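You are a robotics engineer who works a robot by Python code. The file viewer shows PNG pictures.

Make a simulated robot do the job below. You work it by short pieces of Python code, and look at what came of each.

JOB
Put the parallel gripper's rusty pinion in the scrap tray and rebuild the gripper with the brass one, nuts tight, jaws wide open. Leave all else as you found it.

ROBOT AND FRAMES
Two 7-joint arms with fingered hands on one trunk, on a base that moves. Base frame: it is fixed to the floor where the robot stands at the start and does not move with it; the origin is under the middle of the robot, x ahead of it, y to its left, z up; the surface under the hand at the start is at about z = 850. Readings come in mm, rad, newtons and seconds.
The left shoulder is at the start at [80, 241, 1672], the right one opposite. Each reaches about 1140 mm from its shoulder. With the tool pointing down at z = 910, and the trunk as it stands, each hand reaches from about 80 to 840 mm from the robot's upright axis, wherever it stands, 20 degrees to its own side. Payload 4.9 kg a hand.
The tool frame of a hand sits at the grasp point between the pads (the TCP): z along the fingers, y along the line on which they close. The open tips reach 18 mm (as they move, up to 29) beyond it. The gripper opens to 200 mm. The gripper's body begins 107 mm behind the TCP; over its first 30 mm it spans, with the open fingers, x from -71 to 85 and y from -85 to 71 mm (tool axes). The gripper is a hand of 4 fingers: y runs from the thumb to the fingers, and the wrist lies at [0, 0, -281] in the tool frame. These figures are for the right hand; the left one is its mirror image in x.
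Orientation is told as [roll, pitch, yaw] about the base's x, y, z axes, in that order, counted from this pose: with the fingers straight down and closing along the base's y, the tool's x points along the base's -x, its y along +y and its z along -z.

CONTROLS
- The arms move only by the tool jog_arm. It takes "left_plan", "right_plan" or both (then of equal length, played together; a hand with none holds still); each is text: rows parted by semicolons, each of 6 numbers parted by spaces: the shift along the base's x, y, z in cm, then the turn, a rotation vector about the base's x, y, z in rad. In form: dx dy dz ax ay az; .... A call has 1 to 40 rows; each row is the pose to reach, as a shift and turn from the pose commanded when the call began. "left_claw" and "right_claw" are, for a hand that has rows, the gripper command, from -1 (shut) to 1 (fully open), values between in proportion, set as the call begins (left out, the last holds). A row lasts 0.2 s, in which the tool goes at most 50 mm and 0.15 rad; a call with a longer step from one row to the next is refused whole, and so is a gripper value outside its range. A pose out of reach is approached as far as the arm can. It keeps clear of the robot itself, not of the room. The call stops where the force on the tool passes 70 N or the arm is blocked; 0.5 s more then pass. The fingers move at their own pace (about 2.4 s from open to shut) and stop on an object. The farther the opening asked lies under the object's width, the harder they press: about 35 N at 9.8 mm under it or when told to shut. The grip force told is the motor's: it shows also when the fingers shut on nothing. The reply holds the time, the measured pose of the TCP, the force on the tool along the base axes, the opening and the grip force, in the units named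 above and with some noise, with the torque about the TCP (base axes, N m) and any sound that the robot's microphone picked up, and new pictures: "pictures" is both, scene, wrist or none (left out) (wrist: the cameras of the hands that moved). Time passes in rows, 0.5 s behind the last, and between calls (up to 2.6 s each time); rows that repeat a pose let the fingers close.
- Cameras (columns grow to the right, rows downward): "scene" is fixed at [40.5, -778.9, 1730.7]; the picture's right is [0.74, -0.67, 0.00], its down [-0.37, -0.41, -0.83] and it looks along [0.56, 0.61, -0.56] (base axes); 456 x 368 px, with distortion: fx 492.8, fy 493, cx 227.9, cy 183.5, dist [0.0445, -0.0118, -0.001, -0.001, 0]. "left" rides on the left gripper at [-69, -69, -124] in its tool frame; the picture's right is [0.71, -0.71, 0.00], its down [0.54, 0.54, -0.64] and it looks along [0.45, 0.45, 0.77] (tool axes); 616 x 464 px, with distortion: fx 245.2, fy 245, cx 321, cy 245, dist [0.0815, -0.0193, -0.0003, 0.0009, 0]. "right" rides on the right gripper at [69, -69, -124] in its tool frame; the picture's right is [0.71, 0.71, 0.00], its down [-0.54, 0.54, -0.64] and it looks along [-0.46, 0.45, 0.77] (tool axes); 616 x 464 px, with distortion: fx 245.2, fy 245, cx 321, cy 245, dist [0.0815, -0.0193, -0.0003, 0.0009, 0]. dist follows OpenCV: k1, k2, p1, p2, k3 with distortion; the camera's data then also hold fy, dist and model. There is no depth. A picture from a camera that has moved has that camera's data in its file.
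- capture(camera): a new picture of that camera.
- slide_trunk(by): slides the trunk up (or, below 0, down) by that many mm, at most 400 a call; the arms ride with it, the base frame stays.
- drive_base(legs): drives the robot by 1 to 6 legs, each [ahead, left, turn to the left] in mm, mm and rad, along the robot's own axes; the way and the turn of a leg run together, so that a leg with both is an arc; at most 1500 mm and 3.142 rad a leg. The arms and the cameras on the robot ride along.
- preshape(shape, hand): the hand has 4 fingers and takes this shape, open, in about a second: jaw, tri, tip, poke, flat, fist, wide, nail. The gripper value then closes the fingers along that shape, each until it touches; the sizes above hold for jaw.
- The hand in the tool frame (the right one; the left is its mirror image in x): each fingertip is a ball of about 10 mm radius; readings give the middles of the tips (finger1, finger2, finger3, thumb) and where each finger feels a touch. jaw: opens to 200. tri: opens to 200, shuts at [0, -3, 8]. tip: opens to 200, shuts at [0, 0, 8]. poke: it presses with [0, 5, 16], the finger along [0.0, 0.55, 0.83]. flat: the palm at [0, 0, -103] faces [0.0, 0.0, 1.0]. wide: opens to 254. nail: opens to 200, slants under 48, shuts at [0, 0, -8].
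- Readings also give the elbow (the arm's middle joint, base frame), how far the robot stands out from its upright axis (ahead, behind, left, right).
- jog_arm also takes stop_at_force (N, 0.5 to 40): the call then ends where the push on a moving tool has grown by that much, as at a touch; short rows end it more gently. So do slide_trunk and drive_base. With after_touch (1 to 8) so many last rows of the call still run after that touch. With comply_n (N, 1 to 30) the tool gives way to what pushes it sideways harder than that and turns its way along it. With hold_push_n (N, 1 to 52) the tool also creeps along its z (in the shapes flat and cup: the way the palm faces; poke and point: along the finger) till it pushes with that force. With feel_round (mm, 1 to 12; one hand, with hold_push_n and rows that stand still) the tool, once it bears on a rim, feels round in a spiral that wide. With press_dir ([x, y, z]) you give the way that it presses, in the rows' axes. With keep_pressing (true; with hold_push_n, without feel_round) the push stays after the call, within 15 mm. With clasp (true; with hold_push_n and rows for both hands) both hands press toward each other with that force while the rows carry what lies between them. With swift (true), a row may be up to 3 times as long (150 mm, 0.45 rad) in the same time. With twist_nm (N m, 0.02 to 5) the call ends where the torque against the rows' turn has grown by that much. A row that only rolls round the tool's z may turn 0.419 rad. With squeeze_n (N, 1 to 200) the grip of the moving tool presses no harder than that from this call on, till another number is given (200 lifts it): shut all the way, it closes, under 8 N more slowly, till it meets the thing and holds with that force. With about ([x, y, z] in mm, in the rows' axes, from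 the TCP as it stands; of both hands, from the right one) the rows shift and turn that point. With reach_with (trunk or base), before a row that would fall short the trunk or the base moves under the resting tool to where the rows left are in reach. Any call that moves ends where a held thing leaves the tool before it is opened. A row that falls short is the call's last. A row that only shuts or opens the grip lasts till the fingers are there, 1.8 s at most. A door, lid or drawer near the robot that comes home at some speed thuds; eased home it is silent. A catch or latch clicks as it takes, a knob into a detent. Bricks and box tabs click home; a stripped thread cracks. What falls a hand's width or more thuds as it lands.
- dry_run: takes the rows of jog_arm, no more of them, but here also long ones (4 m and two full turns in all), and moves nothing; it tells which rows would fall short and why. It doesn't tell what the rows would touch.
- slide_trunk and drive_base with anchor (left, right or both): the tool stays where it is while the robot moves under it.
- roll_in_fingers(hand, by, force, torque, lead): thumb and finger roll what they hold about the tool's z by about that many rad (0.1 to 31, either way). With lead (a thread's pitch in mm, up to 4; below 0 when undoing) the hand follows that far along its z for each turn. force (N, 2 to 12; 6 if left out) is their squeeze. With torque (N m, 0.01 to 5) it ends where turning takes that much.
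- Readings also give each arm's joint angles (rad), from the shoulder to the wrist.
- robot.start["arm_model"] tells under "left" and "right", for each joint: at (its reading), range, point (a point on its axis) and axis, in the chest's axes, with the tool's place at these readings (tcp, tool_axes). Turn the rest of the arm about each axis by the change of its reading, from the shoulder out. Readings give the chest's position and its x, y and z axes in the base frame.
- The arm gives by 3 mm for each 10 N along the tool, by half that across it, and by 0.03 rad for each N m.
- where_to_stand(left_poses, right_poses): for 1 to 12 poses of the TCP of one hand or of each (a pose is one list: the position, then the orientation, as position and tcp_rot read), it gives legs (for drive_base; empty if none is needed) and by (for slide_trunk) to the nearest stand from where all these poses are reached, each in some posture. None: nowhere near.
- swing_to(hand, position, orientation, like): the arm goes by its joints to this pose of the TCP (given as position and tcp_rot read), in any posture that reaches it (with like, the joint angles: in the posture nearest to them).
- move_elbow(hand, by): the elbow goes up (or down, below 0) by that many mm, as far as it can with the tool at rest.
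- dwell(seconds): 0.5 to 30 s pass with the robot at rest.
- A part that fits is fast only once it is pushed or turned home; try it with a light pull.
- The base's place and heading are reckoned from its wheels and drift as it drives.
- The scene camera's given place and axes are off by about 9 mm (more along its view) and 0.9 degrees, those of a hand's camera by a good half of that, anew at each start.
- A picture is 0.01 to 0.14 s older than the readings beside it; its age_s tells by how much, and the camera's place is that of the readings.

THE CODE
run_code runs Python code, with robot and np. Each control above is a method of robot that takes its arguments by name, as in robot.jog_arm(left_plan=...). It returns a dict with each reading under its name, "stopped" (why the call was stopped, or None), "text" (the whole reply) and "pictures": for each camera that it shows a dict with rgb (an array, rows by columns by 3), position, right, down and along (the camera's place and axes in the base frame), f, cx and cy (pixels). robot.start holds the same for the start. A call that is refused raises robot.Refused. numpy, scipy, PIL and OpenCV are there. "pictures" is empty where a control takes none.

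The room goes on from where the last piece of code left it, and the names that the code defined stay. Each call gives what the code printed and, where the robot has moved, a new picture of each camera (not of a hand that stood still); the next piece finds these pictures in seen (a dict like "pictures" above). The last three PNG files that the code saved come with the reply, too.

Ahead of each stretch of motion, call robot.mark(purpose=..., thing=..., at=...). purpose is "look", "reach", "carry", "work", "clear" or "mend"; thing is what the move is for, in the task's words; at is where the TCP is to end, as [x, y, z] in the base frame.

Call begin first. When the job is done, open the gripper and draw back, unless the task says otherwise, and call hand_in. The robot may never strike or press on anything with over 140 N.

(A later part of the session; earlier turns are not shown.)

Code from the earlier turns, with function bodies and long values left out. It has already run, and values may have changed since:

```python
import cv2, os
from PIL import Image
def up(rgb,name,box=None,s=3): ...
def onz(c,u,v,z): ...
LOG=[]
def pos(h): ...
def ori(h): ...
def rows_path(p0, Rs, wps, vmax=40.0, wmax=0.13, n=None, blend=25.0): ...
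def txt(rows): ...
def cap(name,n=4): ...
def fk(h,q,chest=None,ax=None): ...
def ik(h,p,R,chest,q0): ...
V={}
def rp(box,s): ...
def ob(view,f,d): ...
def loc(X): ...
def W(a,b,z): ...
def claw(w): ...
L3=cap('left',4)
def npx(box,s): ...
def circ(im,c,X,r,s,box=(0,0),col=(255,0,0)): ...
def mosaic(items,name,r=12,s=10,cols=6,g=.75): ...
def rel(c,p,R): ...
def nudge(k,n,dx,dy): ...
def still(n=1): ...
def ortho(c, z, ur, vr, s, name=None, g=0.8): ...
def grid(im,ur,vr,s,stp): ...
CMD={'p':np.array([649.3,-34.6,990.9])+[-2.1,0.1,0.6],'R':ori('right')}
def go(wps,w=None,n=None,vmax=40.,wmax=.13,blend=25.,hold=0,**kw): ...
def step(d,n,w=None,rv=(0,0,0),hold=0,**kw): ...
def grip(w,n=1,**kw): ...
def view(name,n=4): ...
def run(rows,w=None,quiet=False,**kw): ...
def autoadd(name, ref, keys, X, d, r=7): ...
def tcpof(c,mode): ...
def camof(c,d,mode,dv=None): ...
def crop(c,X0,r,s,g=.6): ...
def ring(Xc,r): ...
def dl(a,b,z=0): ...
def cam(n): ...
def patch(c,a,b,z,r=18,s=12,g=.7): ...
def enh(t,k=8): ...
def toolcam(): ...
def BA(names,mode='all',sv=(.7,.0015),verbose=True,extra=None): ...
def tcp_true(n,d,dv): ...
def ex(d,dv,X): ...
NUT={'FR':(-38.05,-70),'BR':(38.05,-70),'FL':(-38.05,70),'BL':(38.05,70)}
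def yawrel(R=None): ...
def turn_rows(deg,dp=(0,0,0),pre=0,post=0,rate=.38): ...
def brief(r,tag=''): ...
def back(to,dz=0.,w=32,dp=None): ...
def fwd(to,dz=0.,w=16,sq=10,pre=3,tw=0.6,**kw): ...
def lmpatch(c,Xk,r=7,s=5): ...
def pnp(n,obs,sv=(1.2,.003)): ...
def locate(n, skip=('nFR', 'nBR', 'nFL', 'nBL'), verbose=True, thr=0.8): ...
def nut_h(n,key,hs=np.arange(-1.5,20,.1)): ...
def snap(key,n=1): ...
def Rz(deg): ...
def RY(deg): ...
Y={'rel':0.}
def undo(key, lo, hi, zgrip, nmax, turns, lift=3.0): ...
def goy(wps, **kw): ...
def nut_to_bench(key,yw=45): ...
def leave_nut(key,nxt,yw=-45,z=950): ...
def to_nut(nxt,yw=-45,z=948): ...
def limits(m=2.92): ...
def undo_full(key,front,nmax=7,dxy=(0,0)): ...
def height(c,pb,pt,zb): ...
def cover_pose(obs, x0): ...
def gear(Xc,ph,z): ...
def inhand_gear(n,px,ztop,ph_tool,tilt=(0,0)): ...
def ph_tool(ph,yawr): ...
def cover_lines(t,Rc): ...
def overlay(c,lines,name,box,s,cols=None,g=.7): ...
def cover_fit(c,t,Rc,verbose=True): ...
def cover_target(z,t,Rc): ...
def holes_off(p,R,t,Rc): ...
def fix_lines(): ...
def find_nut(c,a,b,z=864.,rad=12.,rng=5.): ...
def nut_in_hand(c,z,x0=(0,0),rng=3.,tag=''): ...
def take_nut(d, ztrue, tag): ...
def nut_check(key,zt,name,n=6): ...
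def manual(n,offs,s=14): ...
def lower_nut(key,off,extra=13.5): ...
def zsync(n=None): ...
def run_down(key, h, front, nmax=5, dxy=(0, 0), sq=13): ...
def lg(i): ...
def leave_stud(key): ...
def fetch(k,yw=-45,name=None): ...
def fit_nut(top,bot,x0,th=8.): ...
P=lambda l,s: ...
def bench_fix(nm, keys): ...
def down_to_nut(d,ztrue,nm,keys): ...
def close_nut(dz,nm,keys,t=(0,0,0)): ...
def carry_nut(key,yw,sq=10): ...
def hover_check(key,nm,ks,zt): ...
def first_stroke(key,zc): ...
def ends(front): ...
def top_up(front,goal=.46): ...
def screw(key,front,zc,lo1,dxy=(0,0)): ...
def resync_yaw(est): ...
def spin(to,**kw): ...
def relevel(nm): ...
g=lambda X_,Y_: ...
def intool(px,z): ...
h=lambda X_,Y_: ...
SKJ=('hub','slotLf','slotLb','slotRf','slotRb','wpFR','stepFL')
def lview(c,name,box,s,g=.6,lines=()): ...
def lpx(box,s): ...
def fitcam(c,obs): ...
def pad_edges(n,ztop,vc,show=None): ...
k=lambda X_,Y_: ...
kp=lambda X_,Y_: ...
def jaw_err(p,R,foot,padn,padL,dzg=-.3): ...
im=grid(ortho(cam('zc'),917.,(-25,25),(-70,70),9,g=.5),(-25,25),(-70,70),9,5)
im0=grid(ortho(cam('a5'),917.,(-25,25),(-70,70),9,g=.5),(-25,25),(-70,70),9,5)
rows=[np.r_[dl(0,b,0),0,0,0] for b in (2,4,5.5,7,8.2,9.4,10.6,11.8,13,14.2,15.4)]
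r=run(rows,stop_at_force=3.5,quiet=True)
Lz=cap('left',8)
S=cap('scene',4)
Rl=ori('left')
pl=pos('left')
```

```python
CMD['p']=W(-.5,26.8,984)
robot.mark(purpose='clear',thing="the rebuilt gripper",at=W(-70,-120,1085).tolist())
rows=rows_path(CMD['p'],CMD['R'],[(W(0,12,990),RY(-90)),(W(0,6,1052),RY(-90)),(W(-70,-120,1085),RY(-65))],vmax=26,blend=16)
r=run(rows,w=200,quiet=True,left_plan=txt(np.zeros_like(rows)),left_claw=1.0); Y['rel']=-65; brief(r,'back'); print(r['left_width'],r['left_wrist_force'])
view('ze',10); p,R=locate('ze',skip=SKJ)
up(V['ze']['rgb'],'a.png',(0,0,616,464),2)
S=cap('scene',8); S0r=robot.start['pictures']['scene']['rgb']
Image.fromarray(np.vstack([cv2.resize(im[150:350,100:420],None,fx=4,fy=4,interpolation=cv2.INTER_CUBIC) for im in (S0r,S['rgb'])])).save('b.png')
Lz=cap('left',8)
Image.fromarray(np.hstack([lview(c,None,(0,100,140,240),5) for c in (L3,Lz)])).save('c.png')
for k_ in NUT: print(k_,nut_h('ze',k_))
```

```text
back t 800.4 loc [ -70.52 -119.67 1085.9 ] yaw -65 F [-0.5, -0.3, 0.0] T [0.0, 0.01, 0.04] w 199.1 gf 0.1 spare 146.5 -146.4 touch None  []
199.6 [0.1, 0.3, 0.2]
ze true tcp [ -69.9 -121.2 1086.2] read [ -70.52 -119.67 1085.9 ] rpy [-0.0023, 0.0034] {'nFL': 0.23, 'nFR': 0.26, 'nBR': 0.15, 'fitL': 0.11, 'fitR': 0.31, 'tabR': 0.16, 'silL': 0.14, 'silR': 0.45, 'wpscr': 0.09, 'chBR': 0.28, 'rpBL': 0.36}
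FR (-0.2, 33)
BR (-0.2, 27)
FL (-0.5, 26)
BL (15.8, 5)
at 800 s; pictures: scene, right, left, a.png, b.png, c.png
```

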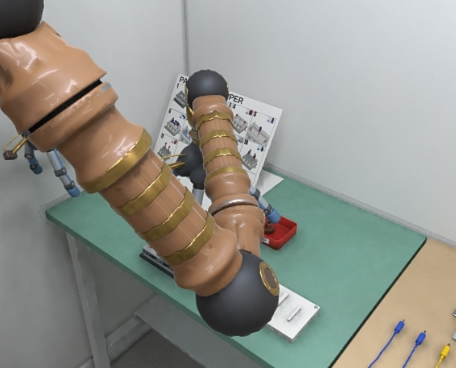

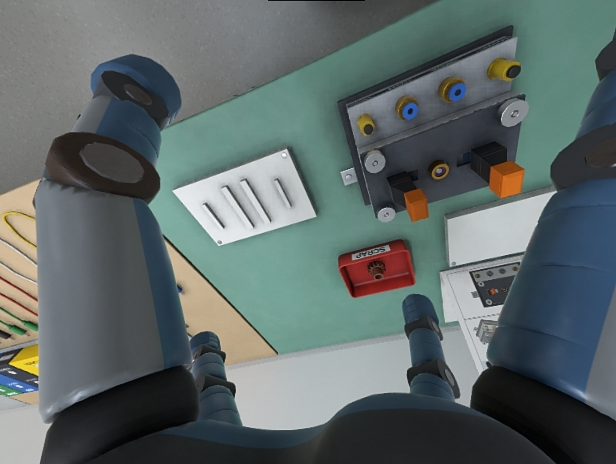

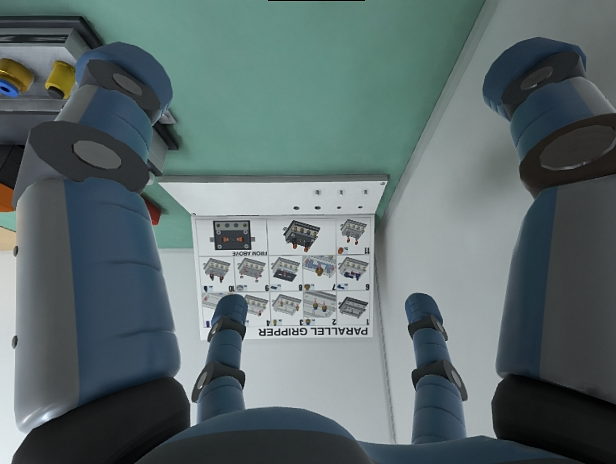

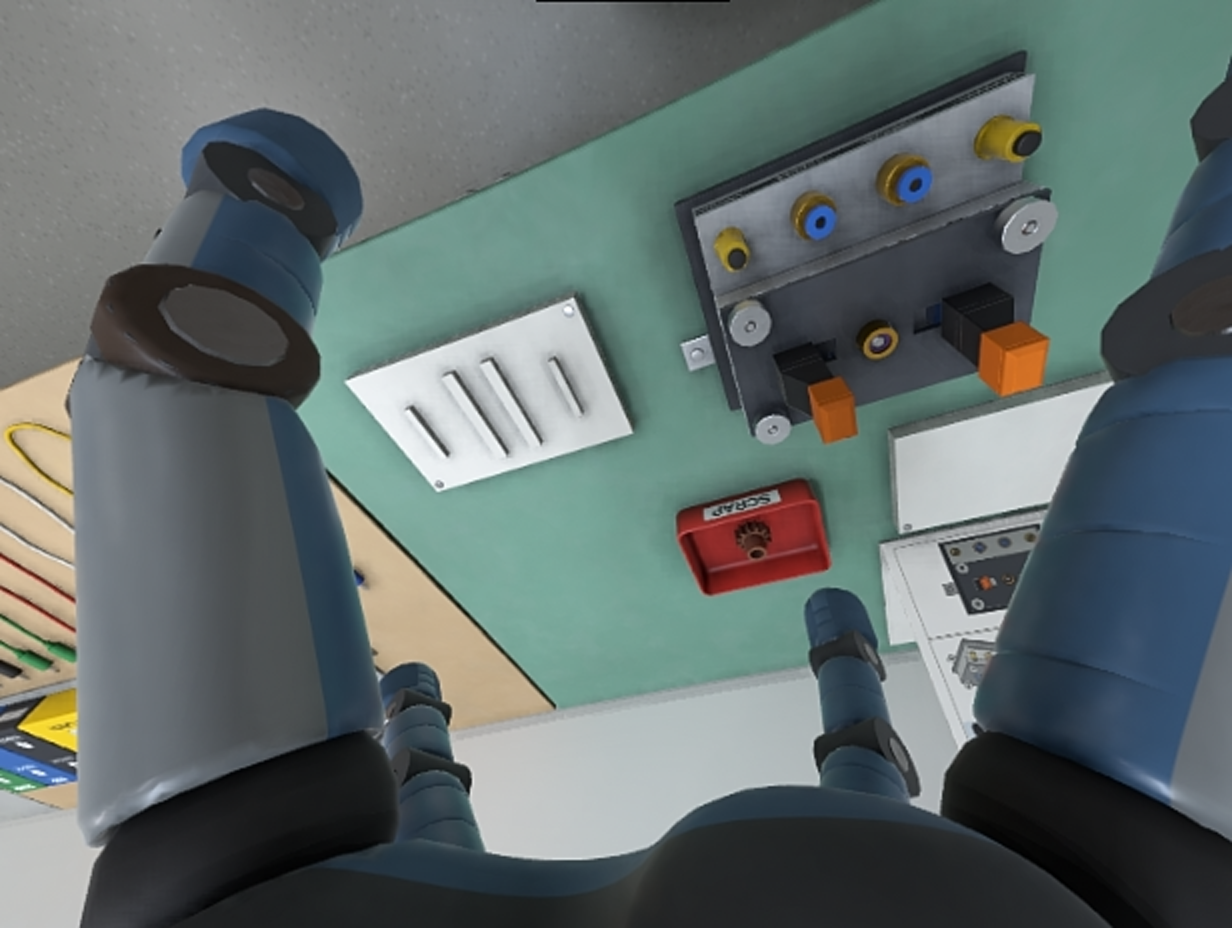

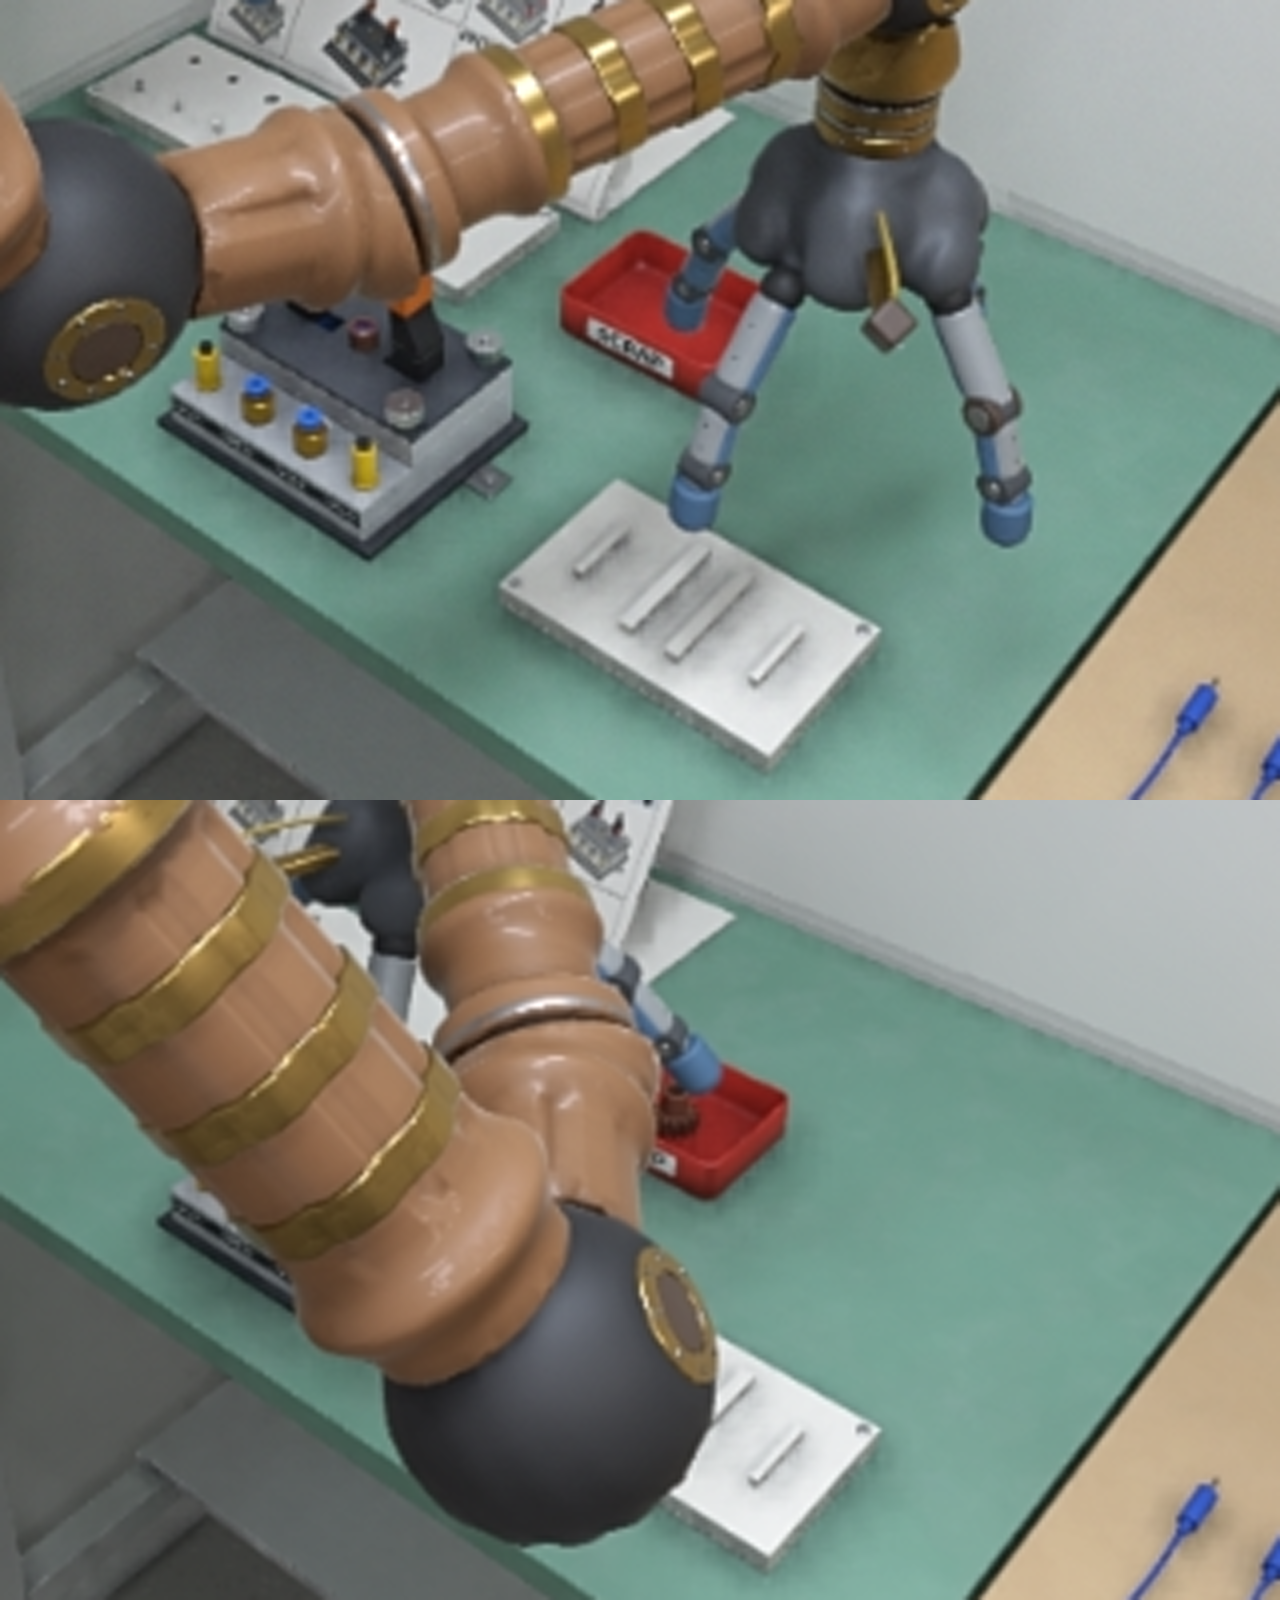

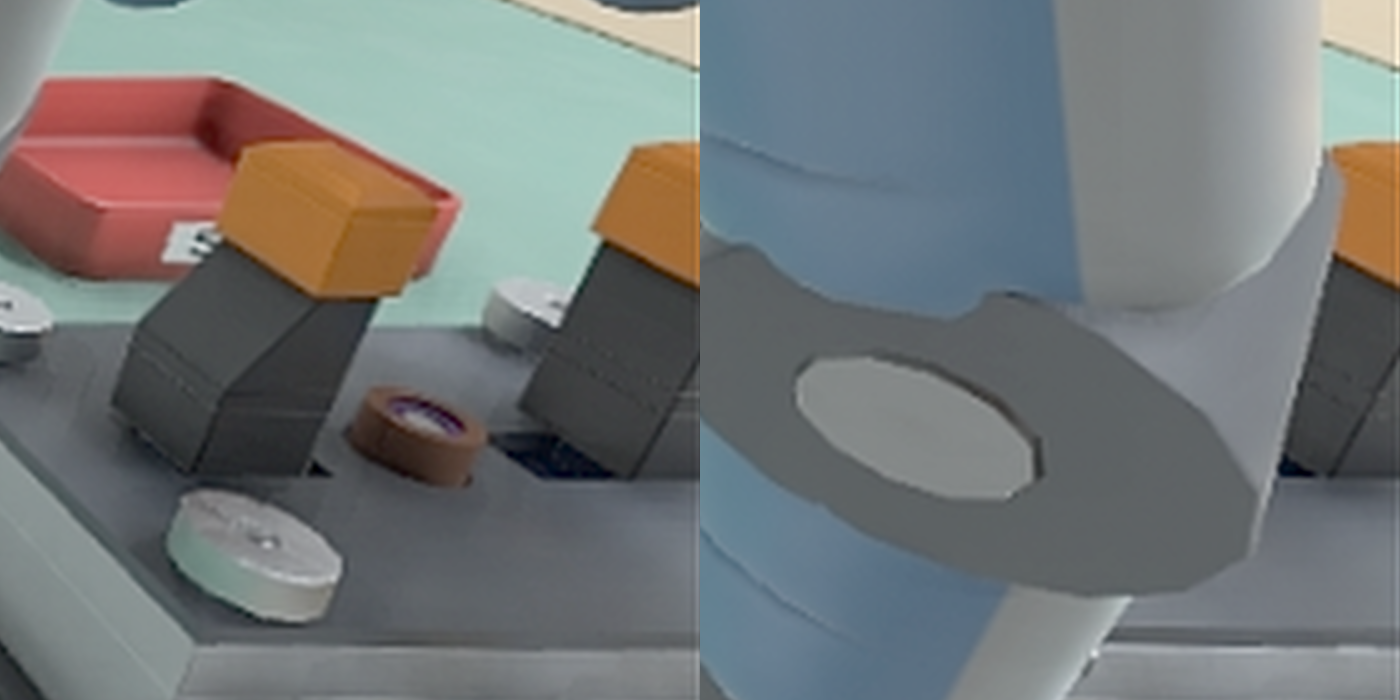

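```python
ims=[grid(ortho(cam(n),917.,(-22,22),(-75,75),9,g=.45),(-22,22),(-75,75),9,10) for n in ('a1','ze')]
Image.fromarray(np.vstack(ims)).save('a.png')
for k_,ns in (('FR',('a2','ze')),('BR',('a1','ze')),('FL',('c1','zd')),('BL',('c1','zd'))): print(k_,[(n,nut_h(n,k_)) for n in ns])
print([ (r_['t'],l) for r_ in LOG for l in r_['text'].split('\n') if 'heard' in l])
print('largest force read',max(np.linalg.norm(r_['right_wrist_force']) for r_ in LOG))
```

```text
FR [('a2', (-0.3, 40)), ('ze', (-0.2, 33))]
BR [('a1', (-0.1, 28)), ('ze', (-0.2, 27))]
FL [('c1', (-0.6, 19)), ('zd', (-0.6, 21))]
BL [('c1', (-0.3, 25)), ('zd', (-0.4, 36))]
[(22.5, 'heard: pop'), (40.0, 'heard: pop'), (762.4, 'heard: snap'), (786.3, 'heard: snap')]
largest force read 23.021077298858103
at 800 s; pictures: a.png
```

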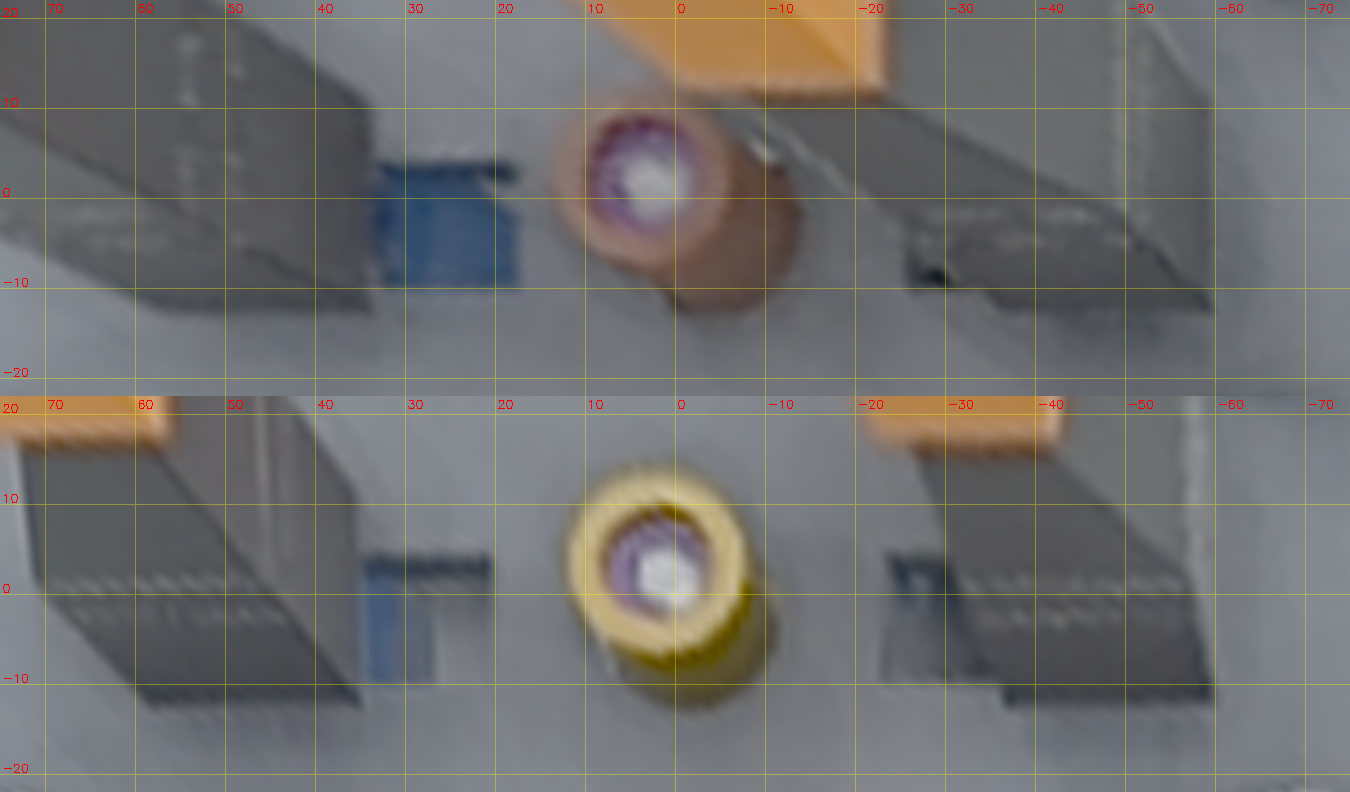

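Request:
hand_in()

```text
Handed in.
```

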